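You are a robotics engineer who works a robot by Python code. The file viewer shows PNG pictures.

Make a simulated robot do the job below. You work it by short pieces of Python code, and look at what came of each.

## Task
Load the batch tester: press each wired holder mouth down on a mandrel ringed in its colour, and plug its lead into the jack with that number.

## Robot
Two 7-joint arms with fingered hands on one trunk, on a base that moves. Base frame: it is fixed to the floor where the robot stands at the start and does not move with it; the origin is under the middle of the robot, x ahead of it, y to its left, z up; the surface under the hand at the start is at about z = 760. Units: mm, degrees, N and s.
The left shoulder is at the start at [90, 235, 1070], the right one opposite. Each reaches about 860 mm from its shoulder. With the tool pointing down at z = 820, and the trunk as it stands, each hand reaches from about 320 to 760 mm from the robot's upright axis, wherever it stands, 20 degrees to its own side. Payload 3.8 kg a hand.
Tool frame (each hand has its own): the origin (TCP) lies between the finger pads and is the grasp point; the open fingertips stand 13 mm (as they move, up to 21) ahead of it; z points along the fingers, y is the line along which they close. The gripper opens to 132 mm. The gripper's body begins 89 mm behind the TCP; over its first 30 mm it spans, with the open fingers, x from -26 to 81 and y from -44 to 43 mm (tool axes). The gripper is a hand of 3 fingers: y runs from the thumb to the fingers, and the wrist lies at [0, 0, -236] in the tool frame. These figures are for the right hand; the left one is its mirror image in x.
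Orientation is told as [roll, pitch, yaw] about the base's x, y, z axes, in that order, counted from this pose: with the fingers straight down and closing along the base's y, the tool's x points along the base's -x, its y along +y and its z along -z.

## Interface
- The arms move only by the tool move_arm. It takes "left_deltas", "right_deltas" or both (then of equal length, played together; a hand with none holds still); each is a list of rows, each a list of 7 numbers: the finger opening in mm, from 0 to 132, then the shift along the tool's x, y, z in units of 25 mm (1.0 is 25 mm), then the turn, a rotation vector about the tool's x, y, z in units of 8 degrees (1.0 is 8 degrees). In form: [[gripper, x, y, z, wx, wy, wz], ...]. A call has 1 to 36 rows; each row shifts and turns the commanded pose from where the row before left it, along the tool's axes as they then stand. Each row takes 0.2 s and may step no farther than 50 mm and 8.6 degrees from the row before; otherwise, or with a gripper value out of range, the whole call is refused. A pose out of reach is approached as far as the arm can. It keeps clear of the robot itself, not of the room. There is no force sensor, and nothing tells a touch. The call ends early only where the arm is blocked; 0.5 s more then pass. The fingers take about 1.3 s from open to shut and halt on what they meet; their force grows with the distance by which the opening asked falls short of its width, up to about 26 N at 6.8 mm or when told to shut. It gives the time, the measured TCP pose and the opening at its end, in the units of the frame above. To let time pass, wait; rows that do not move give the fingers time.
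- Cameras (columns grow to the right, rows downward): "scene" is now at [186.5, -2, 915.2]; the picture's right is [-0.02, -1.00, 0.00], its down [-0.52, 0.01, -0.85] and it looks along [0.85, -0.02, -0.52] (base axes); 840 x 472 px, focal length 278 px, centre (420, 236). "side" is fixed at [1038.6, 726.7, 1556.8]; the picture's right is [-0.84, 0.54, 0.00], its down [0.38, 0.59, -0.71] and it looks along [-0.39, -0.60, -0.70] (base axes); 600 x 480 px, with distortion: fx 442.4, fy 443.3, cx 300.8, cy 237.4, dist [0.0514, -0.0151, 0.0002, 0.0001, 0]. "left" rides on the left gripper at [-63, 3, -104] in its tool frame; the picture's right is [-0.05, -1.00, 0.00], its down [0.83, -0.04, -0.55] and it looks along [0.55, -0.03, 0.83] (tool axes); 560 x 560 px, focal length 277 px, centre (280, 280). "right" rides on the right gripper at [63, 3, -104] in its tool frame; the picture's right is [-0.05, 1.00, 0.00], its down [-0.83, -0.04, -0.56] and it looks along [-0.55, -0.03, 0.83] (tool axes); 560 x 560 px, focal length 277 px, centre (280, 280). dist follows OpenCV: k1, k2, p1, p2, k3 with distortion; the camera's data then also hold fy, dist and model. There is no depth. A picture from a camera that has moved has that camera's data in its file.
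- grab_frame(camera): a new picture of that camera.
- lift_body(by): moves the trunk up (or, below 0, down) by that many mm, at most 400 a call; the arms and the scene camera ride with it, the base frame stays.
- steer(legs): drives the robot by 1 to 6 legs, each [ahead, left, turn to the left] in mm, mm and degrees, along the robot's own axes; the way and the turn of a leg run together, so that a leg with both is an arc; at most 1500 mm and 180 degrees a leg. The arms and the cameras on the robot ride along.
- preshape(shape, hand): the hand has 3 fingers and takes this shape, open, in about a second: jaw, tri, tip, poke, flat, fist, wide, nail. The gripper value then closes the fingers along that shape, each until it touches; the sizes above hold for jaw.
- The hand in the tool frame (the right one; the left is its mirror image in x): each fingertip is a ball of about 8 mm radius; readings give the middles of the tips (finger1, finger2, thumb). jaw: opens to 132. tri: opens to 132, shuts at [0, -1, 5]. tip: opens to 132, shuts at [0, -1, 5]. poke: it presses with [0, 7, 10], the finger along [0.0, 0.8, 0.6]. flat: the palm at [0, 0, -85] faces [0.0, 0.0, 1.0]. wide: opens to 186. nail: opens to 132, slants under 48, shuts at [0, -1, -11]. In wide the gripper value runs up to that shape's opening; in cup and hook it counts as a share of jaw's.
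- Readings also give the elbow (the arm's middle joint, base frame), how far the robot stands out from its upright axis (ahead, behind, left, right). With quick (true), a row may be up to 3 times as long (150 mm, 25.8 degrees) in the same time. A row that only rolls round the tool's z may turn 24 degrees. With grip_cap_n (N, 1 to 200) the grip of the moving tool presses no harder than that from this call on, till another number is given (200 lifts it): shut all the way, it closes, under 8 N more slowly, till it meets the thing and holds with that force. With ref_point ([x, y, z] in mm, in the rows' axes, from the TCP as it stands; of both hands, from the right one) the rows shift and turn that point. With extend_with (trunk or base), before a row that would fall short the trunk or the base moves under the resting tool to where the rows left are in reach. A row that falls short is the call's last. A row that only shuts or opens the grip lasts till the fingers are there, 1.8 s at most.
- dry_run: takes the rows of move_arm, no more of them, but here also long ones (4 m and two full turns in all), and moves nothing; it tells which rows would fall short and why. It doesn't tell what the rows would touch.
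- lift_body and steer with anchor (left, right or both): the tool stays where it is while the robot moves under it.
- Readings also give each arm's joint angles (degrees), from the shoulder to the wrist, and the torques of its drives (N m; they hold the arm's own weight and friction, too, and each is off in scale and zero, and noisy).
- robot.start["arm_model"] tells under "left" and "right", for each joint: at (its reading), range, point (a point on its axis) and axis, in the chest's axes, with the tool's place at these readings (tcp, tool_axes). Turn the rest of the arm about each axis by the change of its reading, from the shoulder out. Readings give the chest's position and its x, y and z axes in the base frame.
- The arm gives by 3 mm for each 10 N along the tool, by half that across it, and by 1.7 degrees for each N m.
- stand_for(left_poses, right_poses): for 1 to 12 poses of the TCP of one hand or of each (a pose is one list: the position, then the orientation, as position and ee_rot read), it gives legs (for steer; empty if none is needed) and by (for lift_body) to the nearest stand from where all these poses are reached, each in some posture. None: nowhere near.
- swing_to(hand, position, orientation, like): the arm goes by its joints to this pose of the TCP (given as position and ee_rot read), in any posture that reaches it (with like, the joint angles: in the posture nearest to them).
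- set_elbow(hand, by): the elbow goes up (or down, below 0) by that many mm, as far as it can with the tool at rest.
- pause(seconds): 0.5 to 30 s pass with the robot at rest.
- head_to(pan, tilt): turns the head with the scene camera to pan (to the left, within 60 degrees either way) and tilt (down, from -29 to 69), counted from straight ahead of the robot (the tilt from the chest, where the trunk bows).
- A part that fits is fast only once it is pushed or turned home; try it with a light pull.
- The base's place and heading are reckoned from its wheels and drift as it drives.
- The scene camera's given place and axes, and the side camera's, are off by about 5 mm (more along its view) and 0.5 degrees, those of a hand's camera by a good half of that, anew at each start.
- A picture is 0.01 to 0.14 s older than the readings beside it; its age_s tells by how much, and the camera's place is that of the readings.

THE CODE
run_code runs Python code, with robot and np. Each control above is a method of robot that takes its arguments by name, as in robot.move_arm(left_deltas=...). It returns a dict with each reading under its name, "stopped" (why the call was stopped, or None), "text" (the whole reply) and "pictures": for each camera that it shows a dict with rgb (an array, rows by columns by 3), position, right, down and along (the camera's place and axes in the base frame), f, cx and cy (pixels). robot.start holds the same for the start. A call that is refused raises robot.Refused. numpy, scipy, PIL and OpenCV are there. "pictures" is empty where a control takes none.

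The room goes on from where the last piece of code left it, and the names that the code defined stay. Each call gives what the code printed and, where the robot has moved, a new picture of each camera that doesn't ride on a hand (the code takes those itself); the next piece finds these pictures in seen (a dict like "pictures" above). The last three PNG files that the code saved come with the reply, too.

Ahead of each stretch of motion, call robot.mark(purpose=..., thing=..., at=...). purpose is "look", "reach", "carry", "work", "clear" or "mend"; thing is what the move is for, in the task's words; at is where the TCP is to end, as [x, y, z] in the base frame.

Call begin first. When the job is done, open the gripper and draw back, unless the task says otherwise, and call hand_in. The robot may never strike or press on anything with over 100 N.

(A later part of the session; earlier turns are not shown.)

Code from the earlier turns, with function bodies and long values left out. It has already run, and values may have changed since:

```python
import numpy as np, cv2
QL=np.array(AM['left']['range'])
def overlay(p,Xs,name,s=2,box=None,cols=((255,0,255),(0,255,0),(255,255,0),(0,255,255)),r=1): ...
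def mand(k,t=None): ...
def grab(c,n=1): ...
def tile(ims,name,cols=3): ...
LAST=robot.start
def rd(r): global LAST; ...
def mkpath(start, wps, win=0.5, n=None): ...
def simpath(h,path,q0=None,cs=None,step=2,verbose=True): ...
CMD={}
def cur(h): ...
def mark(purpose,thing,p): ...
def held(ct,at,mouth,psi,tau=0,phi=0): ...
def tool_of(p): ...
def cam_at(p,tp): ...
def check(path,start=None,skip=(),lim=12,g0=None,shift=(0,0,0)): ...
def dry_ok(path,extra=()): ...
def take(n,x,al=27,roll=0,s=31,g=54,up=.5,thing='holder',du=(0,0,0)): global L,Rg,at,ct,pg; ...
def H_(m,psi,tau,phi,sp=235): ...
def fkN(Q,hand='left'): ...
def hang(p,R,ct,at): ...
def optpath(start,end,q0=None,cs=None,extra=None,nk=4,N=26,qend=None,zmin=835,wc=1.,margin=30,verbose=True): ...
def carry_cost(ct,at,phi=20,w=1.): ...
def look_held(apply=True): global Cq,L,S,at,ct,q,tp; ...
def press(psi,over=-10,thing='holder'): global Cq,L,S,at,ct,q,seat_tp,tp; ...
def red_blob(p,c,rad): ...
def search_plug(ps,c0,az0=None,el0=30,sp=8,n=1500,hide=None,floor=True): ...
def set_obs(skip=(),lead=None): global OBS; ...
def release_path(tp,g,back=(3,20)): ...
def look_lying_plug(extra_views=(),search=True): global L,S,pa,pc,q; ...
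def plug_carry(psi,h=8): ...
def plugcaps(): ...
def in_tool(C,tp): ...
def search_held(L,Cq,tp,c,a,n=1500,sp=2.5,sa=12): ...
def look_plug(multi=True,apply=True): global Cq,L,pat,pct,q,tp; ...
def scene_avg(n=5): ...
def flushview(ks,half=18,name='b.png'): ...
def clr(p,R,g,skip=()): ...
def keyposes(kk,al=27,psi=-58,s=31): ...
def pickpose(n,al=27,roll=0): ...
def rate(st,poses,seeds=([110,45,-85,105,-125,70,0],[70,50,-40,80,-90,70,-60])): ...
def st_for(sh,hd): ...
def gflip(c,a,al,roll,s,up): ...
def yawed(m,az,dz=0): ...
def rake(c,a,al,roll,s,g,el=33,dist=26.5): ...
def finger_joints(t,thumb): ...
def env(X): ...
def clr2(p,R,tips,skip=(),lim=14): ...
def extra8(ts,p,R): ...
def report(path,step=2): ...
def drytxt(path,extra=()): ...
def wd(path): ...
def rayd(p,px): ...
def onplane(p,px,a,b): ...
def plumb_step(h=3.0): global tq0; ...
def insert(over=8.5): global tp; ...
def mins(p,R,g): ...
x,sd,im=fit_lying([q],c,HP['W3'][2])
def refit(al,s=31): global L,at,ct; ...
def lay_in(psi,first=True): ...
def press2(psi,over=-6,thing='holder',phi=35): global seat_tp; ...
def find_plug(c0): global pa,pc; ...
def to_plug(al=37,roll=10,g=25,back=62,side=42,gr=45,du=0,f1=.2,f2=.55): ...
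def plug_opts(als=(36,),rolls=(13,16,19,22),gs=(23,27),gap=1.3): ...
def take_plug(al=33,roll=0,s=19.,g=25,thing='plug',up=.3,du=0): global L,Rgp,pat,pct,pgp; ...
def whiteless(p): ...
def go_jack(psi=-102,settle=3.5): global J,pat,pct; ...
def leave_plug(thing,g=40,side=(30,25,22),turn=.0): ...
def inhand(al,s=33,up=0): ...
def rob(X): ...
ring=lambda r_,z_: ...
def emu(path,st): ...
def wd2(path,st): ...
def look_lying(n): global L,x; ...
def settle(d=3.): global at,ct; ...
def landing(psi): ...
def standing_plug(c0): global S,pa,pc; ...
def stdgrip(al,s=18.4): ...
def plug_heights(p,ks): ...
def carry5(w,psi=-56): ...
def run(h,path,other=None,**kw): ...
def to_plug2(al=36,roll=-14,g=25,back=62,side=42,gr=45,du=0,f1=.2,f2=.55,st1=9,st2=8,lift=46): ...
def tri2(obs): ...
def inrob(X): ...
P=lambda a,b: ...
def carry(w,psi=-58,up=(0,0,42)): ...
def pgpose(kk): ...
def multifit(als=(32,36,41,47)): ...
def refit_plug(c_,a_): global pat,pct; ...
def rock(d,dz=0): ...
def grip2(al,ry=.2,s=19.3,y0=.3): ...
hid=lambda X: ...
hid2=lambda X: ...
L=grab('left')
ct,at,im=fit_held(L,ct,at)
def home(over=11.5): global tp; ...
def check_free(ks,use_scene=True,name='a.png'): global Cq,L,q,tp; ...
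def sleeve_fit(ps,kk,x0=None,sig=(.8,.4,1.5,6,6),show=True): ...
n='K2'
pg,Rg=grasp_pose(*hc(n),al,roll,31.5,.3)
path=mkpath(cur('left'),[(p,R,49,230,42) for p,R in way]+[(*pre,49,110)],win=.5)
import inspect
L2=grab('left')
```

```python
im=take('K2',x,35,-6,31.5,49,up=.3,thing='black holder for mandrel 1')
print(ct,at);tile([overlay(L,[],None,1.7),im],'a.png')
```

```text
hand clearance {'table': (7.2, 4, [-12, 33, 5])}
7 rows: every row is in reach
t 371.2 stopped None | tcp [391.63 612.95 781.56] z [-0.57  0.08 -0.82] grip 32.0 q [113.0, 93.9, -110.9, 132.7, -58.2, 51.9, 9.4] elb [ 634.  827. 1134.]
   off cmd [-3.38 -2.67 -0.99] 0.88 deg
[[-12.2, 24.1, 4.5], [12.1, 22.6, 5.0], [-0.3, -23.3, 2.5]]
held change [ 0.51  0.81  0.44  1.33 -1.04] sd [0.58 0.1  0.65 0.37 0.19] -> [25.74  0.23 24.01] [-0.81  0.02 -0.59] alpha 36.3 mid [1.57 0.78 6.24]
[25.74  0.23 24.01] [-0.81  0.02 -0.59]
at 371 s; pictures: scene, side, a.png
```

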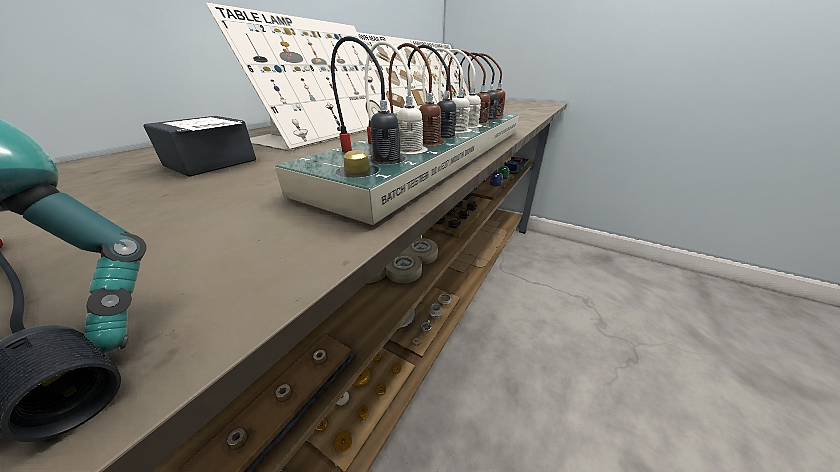

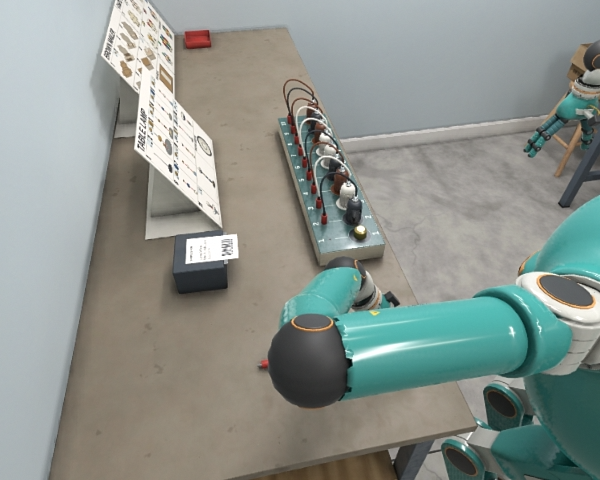

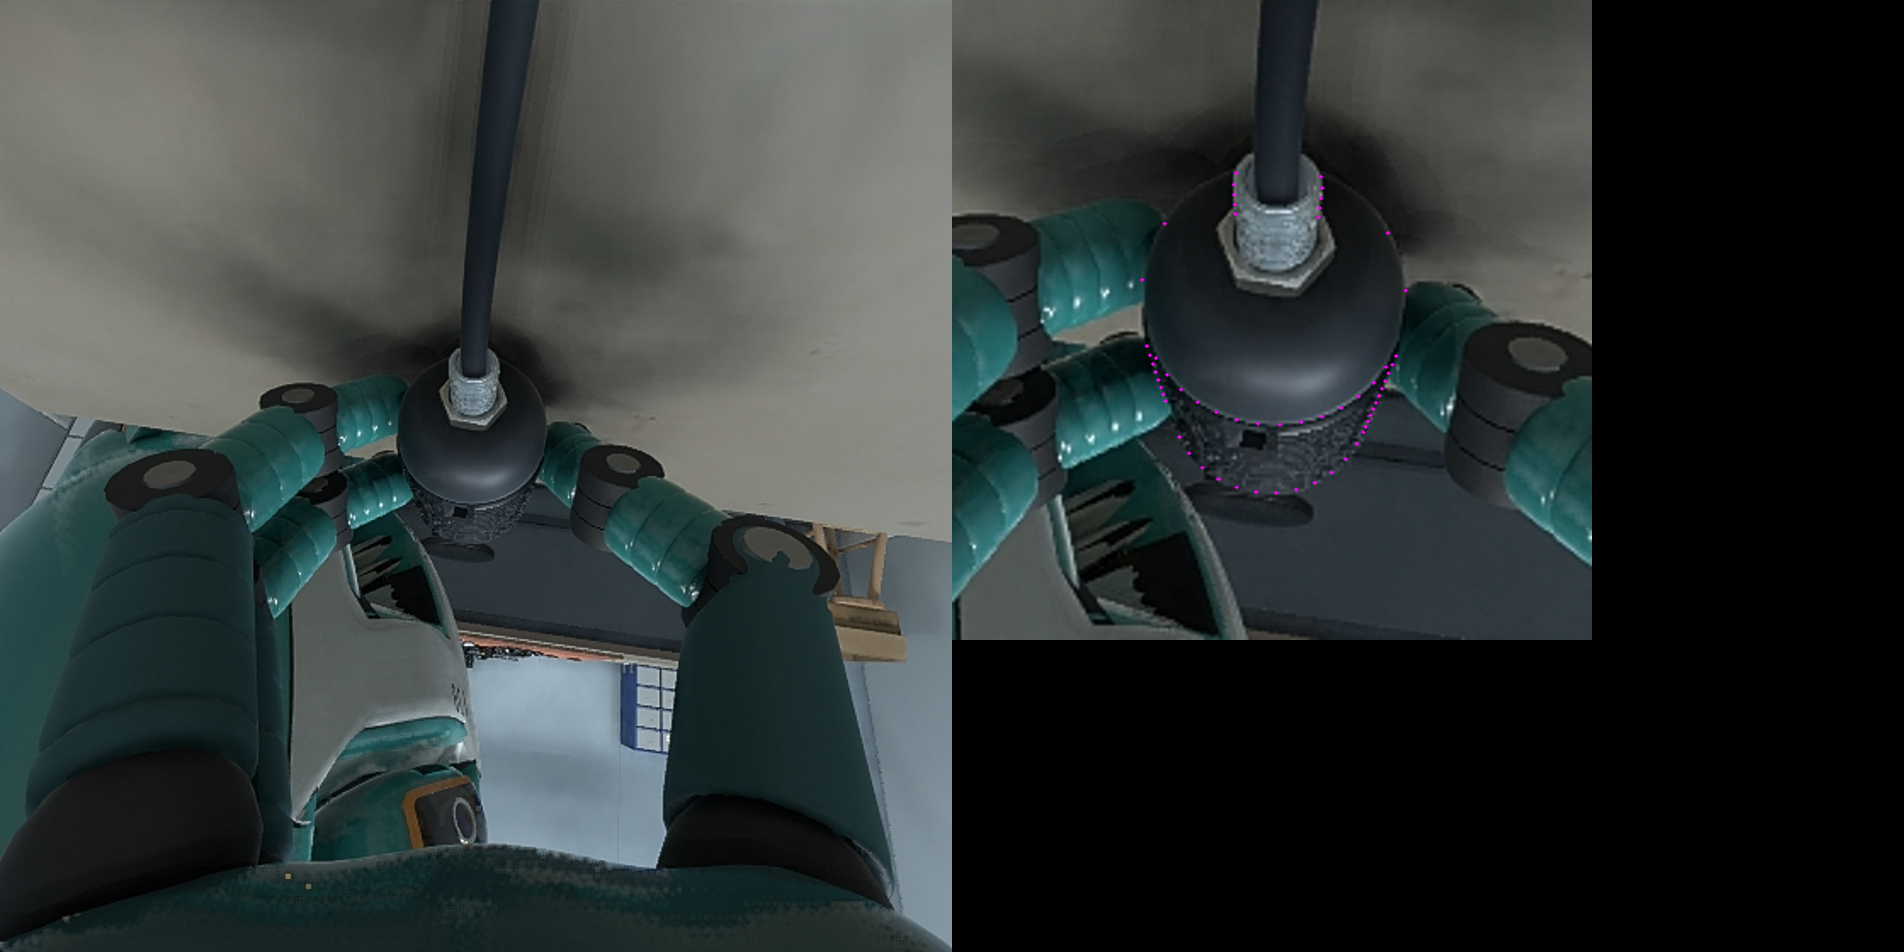

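```python
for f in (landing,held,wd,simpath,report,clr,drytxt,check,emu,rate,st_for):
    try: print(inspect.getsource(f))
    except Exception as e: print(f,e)
k=1;M=mand(1);set_obs();settle(2);print(M,ct,at)
```

```text
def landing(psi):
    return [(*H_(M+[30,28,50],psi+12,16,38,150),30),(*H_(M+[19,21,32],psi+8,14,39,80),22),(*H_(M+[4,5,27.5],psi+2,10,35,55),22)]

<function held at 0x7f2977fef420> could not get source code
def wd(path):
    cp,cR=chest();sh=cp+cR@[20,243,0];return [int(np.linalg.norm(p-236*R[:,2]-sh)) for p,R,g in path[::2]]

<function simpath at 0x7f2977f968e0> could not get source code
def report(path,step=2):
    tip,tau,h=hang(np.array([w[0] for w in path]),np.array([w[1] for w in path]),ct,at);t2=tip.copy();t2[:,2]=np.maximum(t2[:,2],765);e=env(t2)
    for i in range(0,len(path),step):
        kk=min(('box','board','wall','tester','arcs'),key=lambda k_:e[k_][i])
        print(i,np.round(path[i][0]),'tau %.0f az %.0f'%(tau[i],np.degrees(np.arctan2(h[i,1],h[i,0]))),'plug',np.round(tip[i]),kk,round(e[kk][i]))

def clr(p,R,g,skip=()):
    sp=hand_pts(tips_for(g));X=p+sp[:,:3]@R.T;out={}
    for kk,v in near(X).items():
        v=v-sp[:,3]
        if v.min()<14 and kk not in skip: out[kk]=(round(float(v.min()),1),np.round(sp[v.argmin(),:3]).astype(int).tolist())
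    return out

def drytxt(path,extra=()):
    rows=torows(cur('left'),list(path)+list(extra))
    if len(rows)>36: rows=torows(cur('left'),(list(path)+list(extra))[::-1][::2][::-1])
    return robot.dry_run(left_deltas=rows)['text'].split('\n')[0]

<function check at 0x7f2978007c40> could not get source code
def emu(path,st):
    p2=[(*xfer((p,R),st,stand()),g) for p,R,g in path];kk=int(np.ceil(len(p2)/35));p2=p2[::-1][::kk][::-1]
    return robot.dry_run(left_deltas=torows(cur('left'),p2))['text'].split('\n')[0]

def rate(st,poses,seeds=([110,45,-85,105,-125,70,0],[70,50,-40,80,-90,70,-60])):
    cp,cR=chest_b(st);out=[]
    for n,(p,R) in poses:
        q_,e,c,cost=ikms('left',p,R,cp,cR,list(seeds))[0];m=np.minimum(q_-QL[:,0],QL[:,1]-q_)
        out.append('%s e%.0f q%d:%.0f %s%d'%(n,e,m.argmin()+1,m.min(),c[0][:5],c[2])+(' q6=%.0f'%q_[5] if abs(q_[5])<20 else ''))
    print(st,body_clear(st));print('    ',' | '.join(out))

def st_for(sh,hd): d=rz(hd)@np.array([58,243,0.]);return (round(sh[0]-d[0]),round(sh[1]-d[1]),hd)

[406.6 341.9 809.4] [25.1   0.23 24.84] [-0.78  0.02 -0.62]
at 371 s; pictures: none, as the robot has not moved
```

```python
w=[H_([420,600,885],-5,76,0),H_([465,535,955],-14,54,12),H_([475,440,960],-28,35,24),H_([462,395,918],-34,24,31,200)]
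path=carry(w,psi=-56,up=(8,0,42));print(len(path));print(wd(path));report(path);check(path)
print(simpath(path));print(drytxt(path,[(*held(ct,at,M+[0,0,-9],-56),0)]))
```

```text
21
[328, 323, 320, 311, 303, 295, 291, 290, 294, 303, 308]
0 [396. 616. 787.] tau 87 az 1 plug [551. 618. 552.] tester 240
2 [413. 612. 836.] tau 84 az 0 plug [570. 614. 604.] tester 240
4 [454. 595. 901.] tau 74 az 1 plug [621. 597. 682.] box 211
6 [476. 564. 947.] tau 62 az 6 plug [650. 582. 742.] box 187
8 [490. 527. 979.] tau 51 az 13 plug [662. 564. 791.] box 167
10 [490. 474. 987.] tau 40 az 19 plug [657. 530. 814.] box 135
12 [478. 422. 966.] tau 28 az 27 plug [627. 495. 808.] box 118
14 [454. 389. 918.] tau 19 az 34 plug [586. 473. 772.] tester 117
16 [433. 373. 882.] tau 15 az 38 plug [554. 464. 742.] tester 92
18 [418. 359. 873.] tau 11 az 36 plug [540. 444. 737.] tester 68
20 [413. 353. 872.] tau 10 az 35 plug [535. 434. 737.] tester 57
hand clearance {'table': (7.7, 0, [-12, 24, 5])}
Traceback (most recent call last):
  File "code259", line 3, in <module>
    print(simpath(path));print(drytxt(path,[(*held(ct,at,M+[0,0,-9],-56),0)]))
          ~~~~~~~^^^^^^
TypeError: simpath() missing 1 required positional argument: 'path'
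at 371 s; pictures: none, as the robot has not moved
```

```python
print(simpath('left',path));print(drytxt(path,[(*held(ct,at,M+[0,0,-9],-56),0)]))
for psi in (-50,-56,-62):
    print(psi,clr(*held(ct,at,M+[0,0,0],psi),32), wd([(*held(ct,at,M,psi),0)]))
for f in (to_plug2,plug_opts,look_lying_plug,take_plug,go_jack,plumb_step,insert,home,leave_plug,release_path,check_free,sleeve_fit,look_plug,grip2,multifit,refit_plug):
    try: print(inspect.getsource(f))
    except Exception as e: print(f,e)
```

```text
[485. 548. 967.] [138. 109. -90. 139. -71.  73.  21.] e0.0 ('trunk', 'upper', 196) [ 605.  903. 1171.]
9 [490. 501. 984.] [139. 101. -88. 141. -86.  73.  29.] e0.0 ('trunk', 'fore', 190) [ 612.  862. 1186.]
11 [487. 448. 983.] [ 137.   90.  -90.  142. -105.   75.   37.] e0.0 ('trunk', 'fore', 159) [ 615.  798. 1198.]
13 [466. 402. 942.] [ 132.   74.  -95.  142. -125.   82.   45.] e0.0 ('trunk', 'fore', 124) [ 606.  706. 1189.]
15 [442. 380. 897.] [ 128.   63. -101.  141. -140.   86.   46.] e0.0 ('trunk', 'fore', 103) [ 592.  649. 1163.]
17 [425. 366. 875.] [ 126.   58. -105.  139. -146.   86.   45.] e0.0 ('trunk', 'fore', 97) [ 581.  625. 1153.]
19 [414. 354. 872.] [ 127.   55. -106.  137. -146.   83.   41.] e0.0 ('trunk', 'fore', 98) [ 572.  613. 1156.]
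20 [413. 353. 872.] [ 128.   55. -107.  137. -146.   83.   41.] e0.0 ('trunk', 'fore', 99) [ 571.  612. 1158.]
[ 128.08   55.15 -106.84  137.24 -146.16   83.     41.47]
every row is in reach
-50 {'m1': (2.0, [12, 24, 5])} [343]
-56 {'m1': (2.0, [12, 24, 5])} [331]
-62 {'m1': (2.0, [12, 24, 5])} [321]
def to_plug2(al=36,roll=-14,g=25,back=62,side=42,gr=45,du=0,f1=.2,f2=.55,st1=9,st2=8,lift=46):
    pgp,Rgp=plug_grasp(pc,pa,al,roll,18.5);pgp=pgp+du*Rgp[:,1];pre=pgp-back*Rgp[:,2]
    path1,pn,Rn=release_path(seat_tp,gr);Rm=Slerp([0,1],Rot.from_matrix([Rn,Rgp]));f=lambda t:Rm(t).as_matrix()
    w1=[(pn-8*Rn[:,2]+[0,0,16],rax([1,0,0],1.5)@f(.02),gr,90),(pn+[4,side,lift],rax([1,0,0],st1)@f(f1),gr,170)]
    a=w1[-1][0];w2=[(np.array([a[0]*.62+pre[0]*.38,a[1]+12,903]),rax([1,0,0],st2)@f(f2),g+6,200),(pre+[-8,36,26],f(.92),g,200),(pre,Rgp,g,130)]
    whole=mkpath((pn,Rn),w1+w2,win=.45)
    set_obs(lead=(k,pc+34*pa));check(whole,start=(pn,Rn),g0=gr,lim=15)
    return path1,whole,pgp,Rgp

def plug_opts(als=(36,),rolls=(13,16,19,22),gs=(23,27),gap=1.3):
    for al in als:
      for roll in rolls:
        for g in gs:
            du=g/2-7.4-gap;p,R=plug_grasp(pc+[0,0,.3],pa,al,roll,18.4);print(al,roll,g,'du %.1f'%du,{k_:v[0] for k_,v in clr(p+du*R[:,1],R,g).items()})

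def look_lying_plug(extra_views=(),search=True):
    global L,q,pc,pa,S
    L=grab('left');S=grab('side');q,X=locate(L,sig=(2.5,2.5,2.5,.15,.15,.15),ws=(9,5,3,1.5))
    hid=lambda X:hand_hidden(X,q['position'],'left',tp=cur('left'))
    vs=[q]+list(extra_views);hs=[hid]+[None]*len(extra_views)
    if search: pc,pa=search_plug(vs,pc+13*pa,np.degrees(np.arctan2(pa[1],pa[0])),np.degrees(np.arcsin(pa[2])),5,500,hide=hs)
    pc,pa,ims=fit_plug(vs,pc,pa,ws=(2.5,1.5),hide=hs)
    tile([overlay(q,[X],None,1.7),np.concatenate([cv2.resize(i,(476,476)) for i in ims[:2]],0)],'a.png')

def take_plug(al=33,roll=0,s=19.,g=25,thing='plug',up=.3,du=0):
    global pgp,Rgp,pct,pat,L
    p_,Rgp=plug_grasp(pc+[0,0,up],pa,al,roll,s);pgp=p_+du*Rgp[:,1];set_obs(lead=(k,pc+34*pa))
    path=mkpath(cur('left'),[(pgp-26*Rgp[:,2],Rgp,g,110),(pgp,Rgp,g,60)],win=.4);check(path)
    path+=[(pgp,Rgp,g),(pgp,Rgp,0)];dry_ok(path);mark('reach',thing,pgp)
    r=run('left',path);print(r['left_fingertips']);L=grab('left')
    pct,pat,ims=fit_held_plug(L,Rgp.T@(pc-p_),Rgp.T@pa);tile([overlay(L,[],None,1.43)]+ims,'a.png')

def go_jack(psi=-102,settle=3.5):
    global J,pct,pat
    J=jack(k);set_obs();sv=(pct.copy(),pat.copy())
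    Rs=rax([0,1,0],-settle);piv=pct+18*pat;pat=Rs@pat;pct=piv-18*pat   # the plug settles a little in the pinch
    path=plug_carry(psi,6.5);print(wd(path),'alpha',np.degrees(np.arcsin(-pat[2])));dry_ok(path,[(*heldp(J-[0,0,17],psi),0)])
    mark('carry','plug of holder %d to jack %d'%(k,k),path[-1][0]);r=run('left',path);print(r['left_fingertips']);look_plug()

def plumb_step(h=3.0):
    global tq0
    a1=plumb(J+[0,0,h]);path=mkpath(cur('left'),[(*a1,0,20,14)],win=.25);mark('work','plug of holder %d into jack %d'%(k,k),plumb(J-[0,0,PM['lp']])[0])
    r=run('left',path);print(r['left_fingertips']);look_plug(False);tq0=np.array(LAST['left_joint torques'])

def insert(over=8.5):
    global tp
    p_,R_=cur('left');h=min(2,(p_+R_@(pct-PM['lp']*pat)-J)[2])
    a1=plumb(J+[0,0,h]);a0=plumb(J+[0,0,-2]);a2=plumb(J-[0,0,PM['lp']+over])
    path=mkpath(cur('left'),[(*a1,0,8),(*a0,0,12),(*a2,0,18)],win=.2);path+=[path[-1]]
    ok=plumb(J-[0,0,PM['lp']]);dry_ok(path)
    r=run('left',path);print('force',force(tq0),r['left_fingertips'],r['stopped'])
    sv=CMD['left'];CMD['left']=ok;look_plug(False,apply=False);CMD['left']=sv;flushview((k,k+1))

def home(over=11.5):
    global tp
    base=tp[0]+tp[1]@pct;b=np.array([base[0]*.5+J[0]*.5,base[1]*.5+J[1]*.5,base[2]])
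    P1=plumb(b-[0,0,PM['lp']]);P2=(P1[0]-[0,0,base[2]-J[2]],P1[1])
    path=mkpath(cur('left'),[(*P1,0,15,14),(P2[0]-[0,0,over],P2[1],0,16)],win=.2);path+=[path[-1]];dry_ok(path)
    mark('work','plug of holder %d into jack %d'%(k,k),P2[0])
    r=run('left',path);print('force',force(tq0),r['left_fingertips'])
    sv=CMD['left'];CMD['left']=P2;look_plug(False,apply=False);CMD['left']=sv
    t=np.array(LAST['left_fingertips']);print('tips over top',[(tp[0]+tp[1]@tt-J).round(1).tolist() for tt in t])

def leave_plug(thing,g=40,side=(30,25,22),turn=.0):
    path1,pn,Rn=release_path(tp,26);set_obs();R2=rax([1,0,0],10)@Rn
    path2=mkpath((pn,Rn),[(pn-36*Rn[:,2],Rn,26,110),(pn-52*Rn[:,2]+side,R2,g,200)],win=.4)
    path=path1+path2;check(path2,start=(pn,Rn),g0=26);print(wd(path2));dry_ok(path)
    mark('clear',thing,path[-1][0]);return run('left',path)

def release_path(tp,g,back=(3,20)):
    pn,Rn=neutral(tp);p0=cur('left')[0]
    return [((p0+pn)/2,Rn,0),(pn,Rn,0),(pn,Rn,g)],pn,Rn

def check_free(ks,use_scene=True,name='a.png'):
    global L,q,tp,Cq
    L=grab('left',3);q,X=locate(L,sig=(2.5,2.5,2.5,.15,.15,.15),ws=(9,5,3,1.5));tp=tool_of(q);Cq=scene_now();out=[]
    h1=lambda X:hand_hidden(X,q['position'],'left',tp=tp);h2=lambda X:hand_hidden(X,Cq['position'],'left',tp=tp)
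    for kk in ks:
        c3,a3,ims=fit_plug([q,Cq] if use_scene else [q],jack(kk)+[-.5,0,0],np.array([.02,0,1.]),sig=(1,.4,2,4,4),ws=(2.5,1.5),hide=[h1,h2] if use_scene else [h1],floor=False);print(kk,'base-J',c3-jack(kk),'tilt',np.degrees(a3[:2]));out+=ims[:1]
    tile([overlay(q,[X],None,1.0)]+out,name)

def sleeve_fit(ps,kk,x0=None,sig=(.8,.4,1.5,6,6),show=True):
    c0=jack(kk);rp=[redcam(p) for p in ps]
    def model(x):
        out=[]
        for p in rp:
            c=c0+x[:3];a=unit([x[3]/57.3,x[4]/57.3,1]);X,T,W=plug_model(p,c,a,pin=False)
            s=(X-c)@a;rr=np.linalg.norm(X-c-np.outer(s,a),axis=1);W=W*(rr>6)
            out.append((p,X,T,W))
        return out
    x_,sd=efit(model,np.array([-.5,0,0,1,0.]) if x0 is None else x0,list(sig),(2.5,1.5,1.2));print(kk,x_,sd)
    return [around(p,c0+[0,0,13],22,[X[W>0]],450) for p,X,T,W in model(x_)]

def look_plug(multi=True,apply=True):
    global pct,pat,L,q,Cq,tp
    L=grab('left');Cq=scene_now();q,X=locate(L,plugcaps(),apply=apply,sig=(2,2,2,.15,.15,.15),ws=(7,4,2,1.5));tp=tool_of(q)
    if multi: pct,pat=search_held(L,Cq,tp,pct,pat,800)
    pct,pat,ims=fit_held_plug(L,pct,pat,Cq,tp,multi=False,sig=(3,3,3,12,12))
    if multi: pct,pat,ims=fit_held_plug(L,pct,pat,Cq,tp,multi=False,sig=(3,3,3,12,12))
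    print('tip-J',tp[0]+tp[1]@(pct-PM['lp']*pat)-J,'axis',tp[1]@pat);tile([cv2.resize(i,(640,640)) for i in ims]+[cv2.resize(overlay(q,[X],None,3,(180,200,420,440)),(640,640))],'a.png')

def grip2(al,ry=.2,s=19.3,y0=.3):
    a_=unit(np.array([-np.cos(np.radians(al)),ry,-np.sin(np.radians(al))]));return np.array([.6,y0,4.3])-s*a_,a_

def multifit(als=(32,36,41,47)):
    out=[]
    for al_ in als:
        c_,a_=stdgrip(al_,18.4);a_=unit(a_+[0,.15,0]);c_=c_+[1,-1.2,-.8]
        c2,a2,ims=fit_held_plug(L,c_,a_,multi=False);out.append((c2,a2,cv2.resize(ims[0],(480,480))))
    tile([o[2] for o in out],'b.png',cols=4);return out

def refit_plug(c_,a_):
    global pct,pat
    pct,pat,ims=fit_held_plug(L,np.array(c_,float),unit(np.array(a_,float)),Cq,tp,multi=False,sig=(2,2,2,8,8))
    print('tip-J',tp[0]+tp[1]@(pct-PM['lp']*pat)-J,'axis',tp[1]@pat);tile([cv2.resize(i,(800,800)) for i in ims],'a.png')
at 371 s; pictures: scene, side
```

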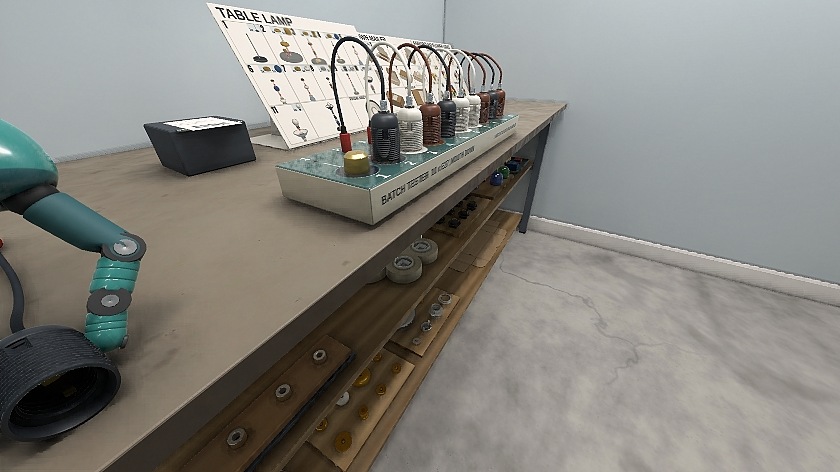

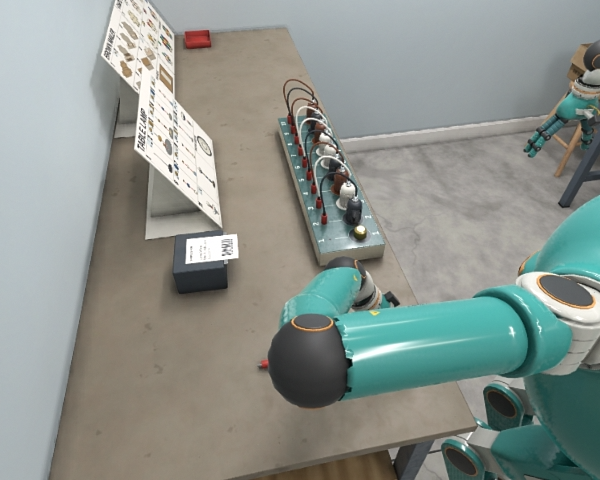

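```python
print(QL.T)
w=[H_([422,600,882],-4,77,0),H_([468,530,950],-11,56,11),H_([478,435,955],-23,37,23),H_([462,392,915],-30,25,31,200)]
path=carry(w,psi=-52,up=(8,0,42));print(len(path));print(wd(path));report(path);check(path)
print(simpath('left',path+[(*held(ct,at,M+[0,0,-9],-52),0)]));print(drytxt(path,[(*held(ct,at,M+[0,0,-9],-52),0)]))
```

```text
[[ -66.  -23. -147.    2. -164. -115. -172.]
 [ 170.  147.  147.  144.  164.  115.  172.]]
21
[328, 324, 326, 323, 319, 312, 305, 300, 302, 311, 315]
0 [396. 616. 787.] tau 87 az 1 plug [551. 618. 552.] tester 240
2 [413. 612. 835.] tau 85 az 0 plug [570. 614. 603.] tester 240
4 [457. 593. 899.] tau 75 az 1 plug [624. 596. 679.] box 208
6 [481. 558. 946.] tau 63 az 6 plug [655. 576. 741.] box 180
8 [494. 514. 975.] tau 51 az 13 plug [667. 551. 787.] box 153
10 [494. 460. 982.] tau 40 az 20 plug [660. 517. 808.] box 122
12 [477. 414. 958.] tau 28 az 28 plug [626. 488. 800.] box 113
14 [453. 387. 915.] tau 20 az 34 plug [585. 472. 769.] tester 116
16 [433. 372. 882.] tau 15 az 38 plug [554. 464. 742.] tester 92
18 [418. 359. 873.] tau 11 az 36 plug [540. 444. 737.] tester 68
20 [412. 353. 872.] tau 10 az 35 plug [535. 434. 737.] tester 57
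hand clearance {'table': (7.7, 0, [-12, 24, 5])}
1 [400. 615. 805.] [ 116.   97. -110.  133.  -55.   57.    7.] e0.0 ('table', 'cam', 74) [ 629.  840. 1141.]
3 [436. 605. 869.] [ 124.  106. -103.  133.  -55.   67.    7.] e0.0 ('table', 'cam', 150) [ 615.  886. 1157.]
5 [470. 576. 923.] [132. 109. -96. 134. -60.  72.  13.] e0.0 ('trunk', 'upper', 196) [ 607.  902. 1164.]
7 [490. 538. 965.] [138. 106. -91. 136. -70.  74.  22.] e0.0 ('trunk', 'upper', 196) [ 609.  888. 1175.]
9 [494. 487. 979.] [139.  98. -90. 137. -86.  73.  31.] e0.0 ('trunk', 'upper', 195) [ 614.  841. 1191.]
11 [488. 435. 975.] [ 138.   86.  -91.  139. -105.   76.   40.] e0.0 ('trunk', 'fore', 163) [ 613.  775. 1202.]
13 [465. 398. 937.] [ 134.   71.  -97.  140. -123.   83.   48.] e0.0 ('trunk', 'fore', 125) [ 599.  691. 1194.]
15 [442. 379. 896.] [ 130.   60. -103.  139. -136.   87.   50.] e0.0 ('trunk', 'fore', 102) [ 582.  636. 1172.]
17 [425. 366. 875.] [ 129.   55. -106.  138. -142.   87.   49.] e0.0 ('trunk', 'fore', 96) [ 569.  612. 1162.]
19 [413. 354. 872.] [ 130.   53. -107.  136. -142.   85.   45.] e0.0 ('trunk', 'fore', 96) [ 560.  601. 1164.]
21 [404. 344. 835.] [ 128.   43. -111.  130. -141.   89.   41.] e0.0 ('tester', 'hand', 65) [ 529.  560. 1147.]
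[ 128.27   43.17 -110.61  129.66 -141.23   88.76   41.07]
every row is in reach
at 371 s; pictures: scene, side
```

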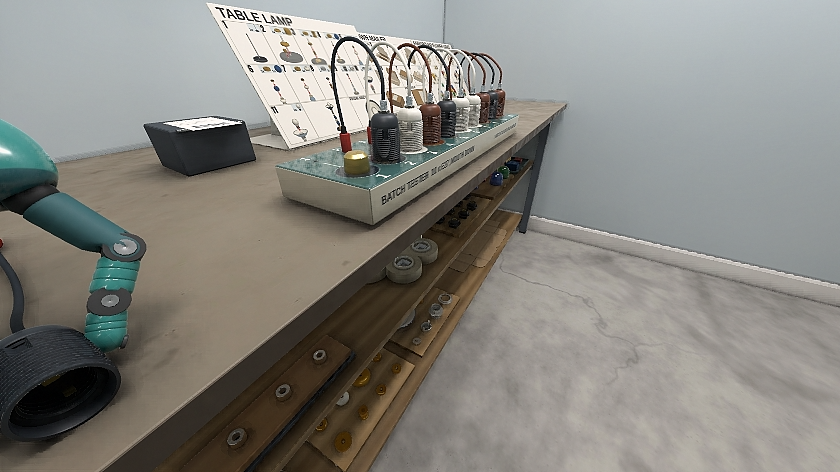

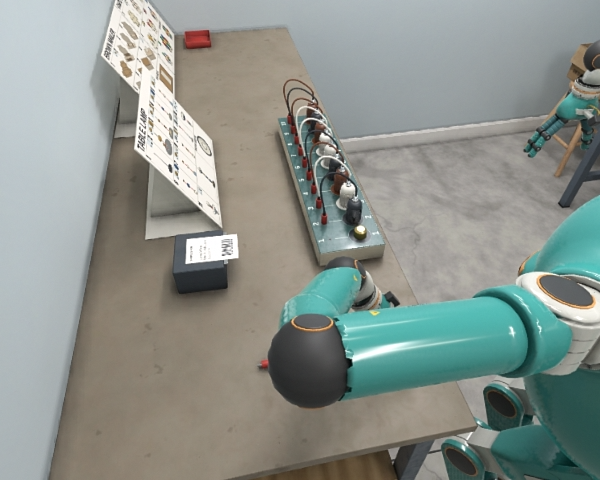

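```python
mark('carry','black holder to mandrel 1',path[-1][0]);r=run('left',path);print(r['left_fingertips']);look_held()
```

```text
t 375.8 stopped None | tcp [409.9  349.31 871.26] z [ 0.43 -0.66 -0.62] grip 32.1 q [129.9, 51.4, -106.2, 135.3, -141.2, 86.8, 45.3] elb [ 556.  593. 1161.]
   off cmd [-2.56 -3.58 -0.4 ] 0.75 deg
[[-11.7, 23.1, 4.6], [12.1, 22.6, 5.0], [-0.3, -23.3, 2.5]]
held change [ 0.31 -0.03 -0.04 -1.89 -0.91] sd [0.51 0.07 0.57 0.27 0.16] -> [26.   -0.27 24.  ] [-0.8   0.03 -0.59] alpha 36.4 mid [1.88 0.75 6.2 ]
locate n 126 true-cmd [-0.25 -1.33  0.07 -0.25  0.01  0.21] pic-cmd [-1.13 -2.92  0.39] sd [0.4  0.39 0.36]
mouth-M [ 2.6   4.13 27.5 ] axis [0.17 0.09 0.98]
at 376 s; pictures: scene, side, a.png, b.png
```

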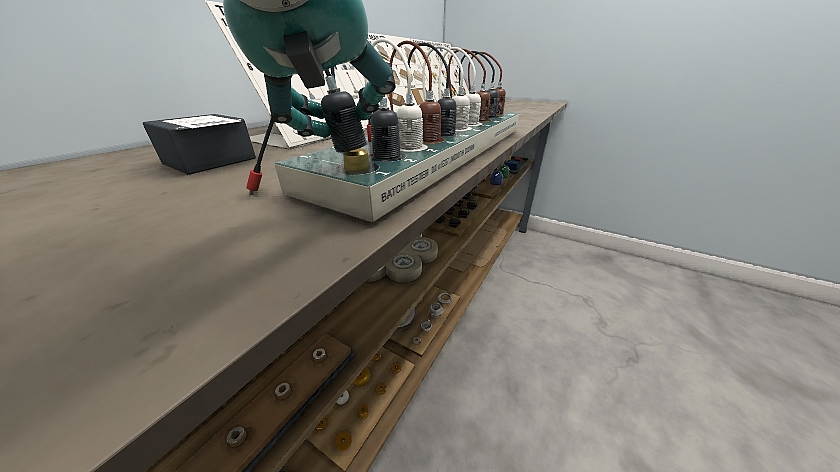

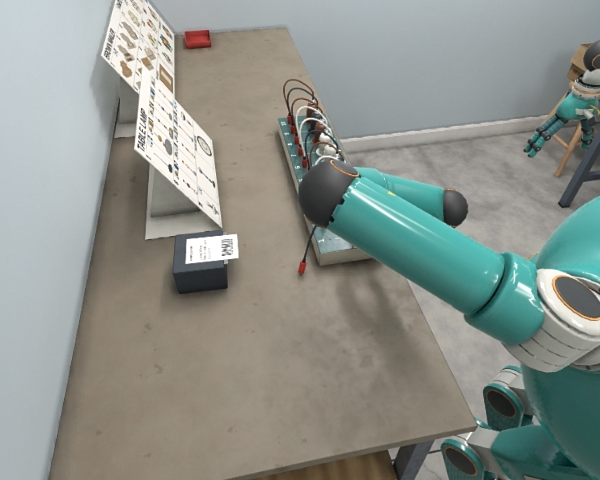

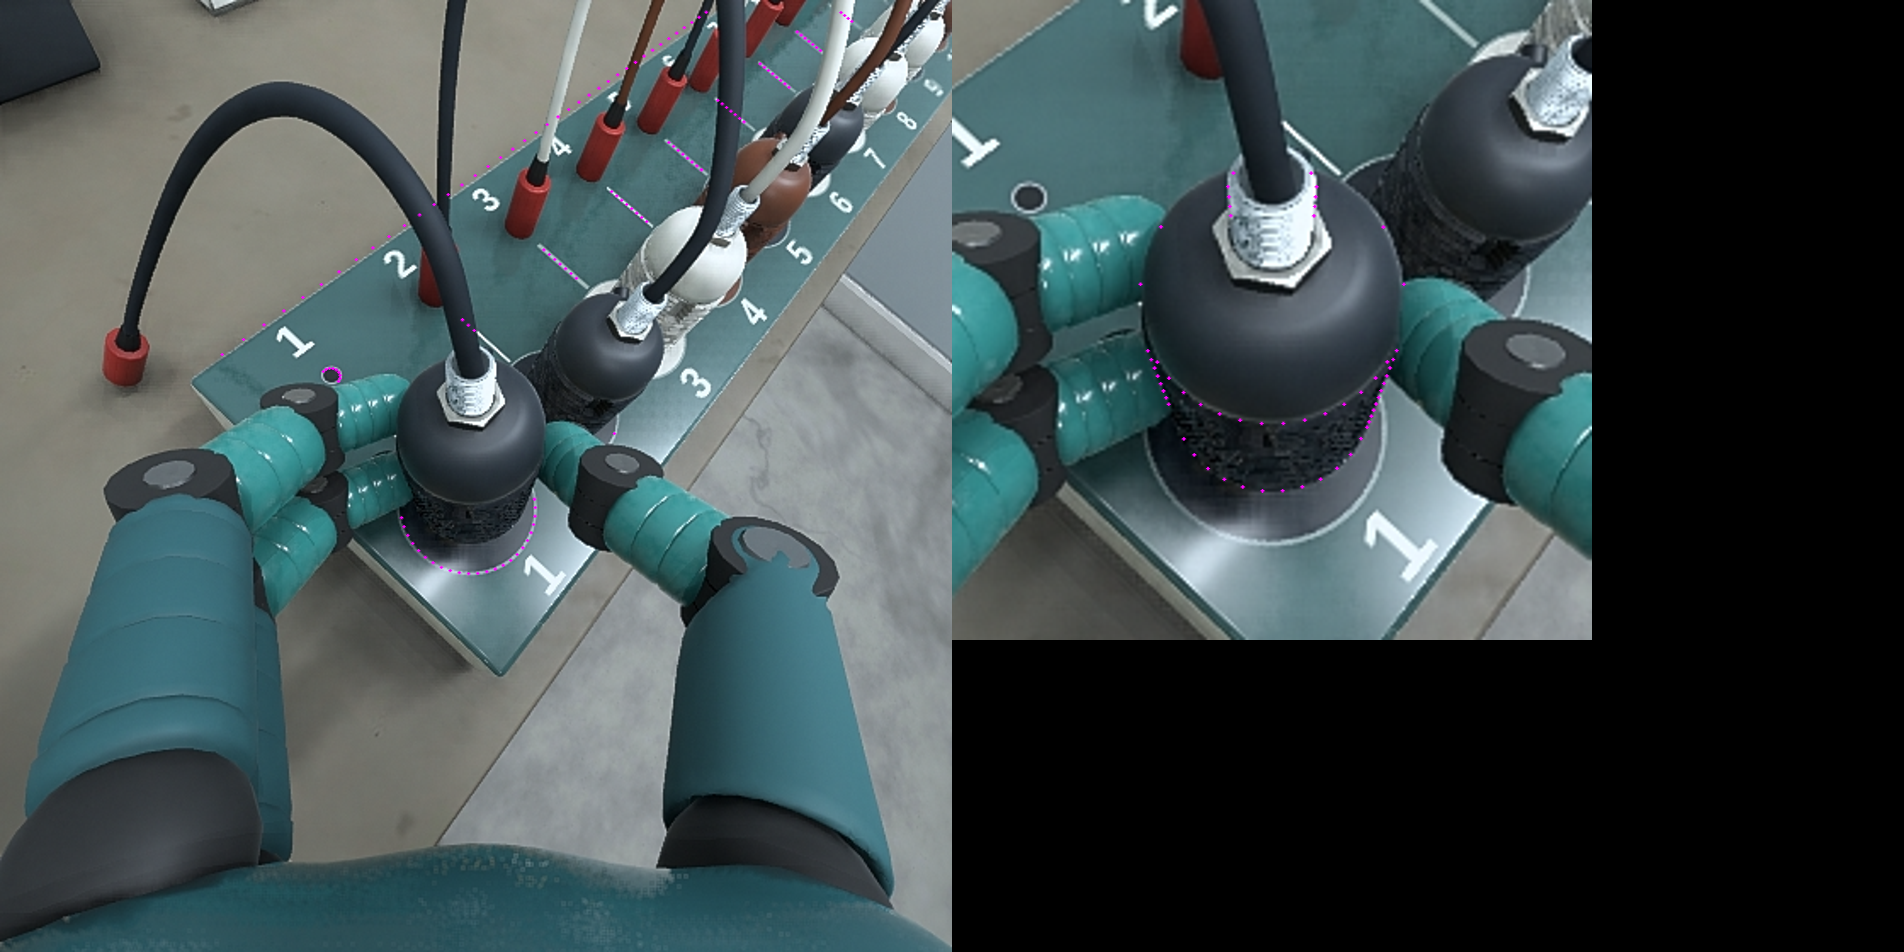

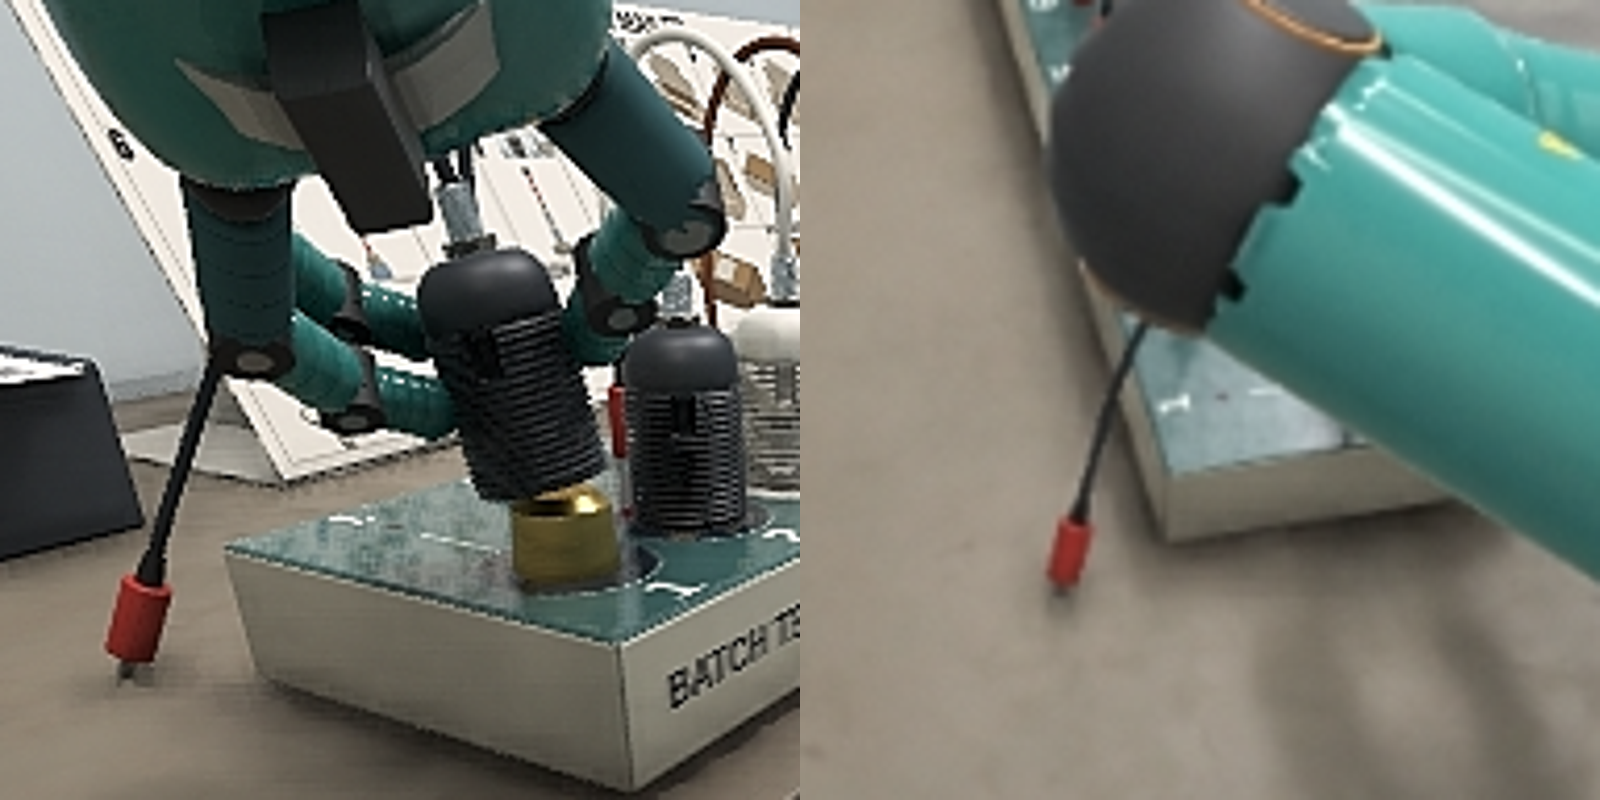

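```python
tq0=np.array(LAST['left_joint torques']);press2(-52,-9,'black holder down on mandrel 1')
```

```text
10 rows: every row is in reach
t 378.1 stopped None | tcp [401.59 343.58 845.76] z [ 0.51 -0.64 -0.58] grip 32.4 q [129.9, 41.8, -110.5, 130.3, -141.3, 92.4, 41.6] elb [ 524.  552. 1147.]
   off cmd [-1.96 -0.87 10.19] 1.32 deg
force [ 3.7  -0.62 18.61] [[-12.1, 23.9, 5.3], [12.5, 23.7, 4.8], [0.4, -21.6, 2.7]]
held change [-0.25  0.48 -0.36 -1.13 -0.24] sd [0.52 0.07 0.56 0.29 0.14] -> [26.1   0.09 23.15] [-0.82  0.04 -0.58] alpha 35.3 mid [1.63 1.23 5.83]
locate n 128 true-cmd [ 0.39 -0.13  1.8  -0.42 -0.08  0.42] pic-cmd [-0.02 -0.02  1.09] sd [0.33 0.39 0.42]
mouth-M [0.29 0.43 3.25] axis [ 0.01 -0.01  1.  ]
seat 1 [0.49 0.46 4.74] [0.13 0.14 0.72]
at 378 s; pictures: scene, side, a.png, b.png, c.png
```

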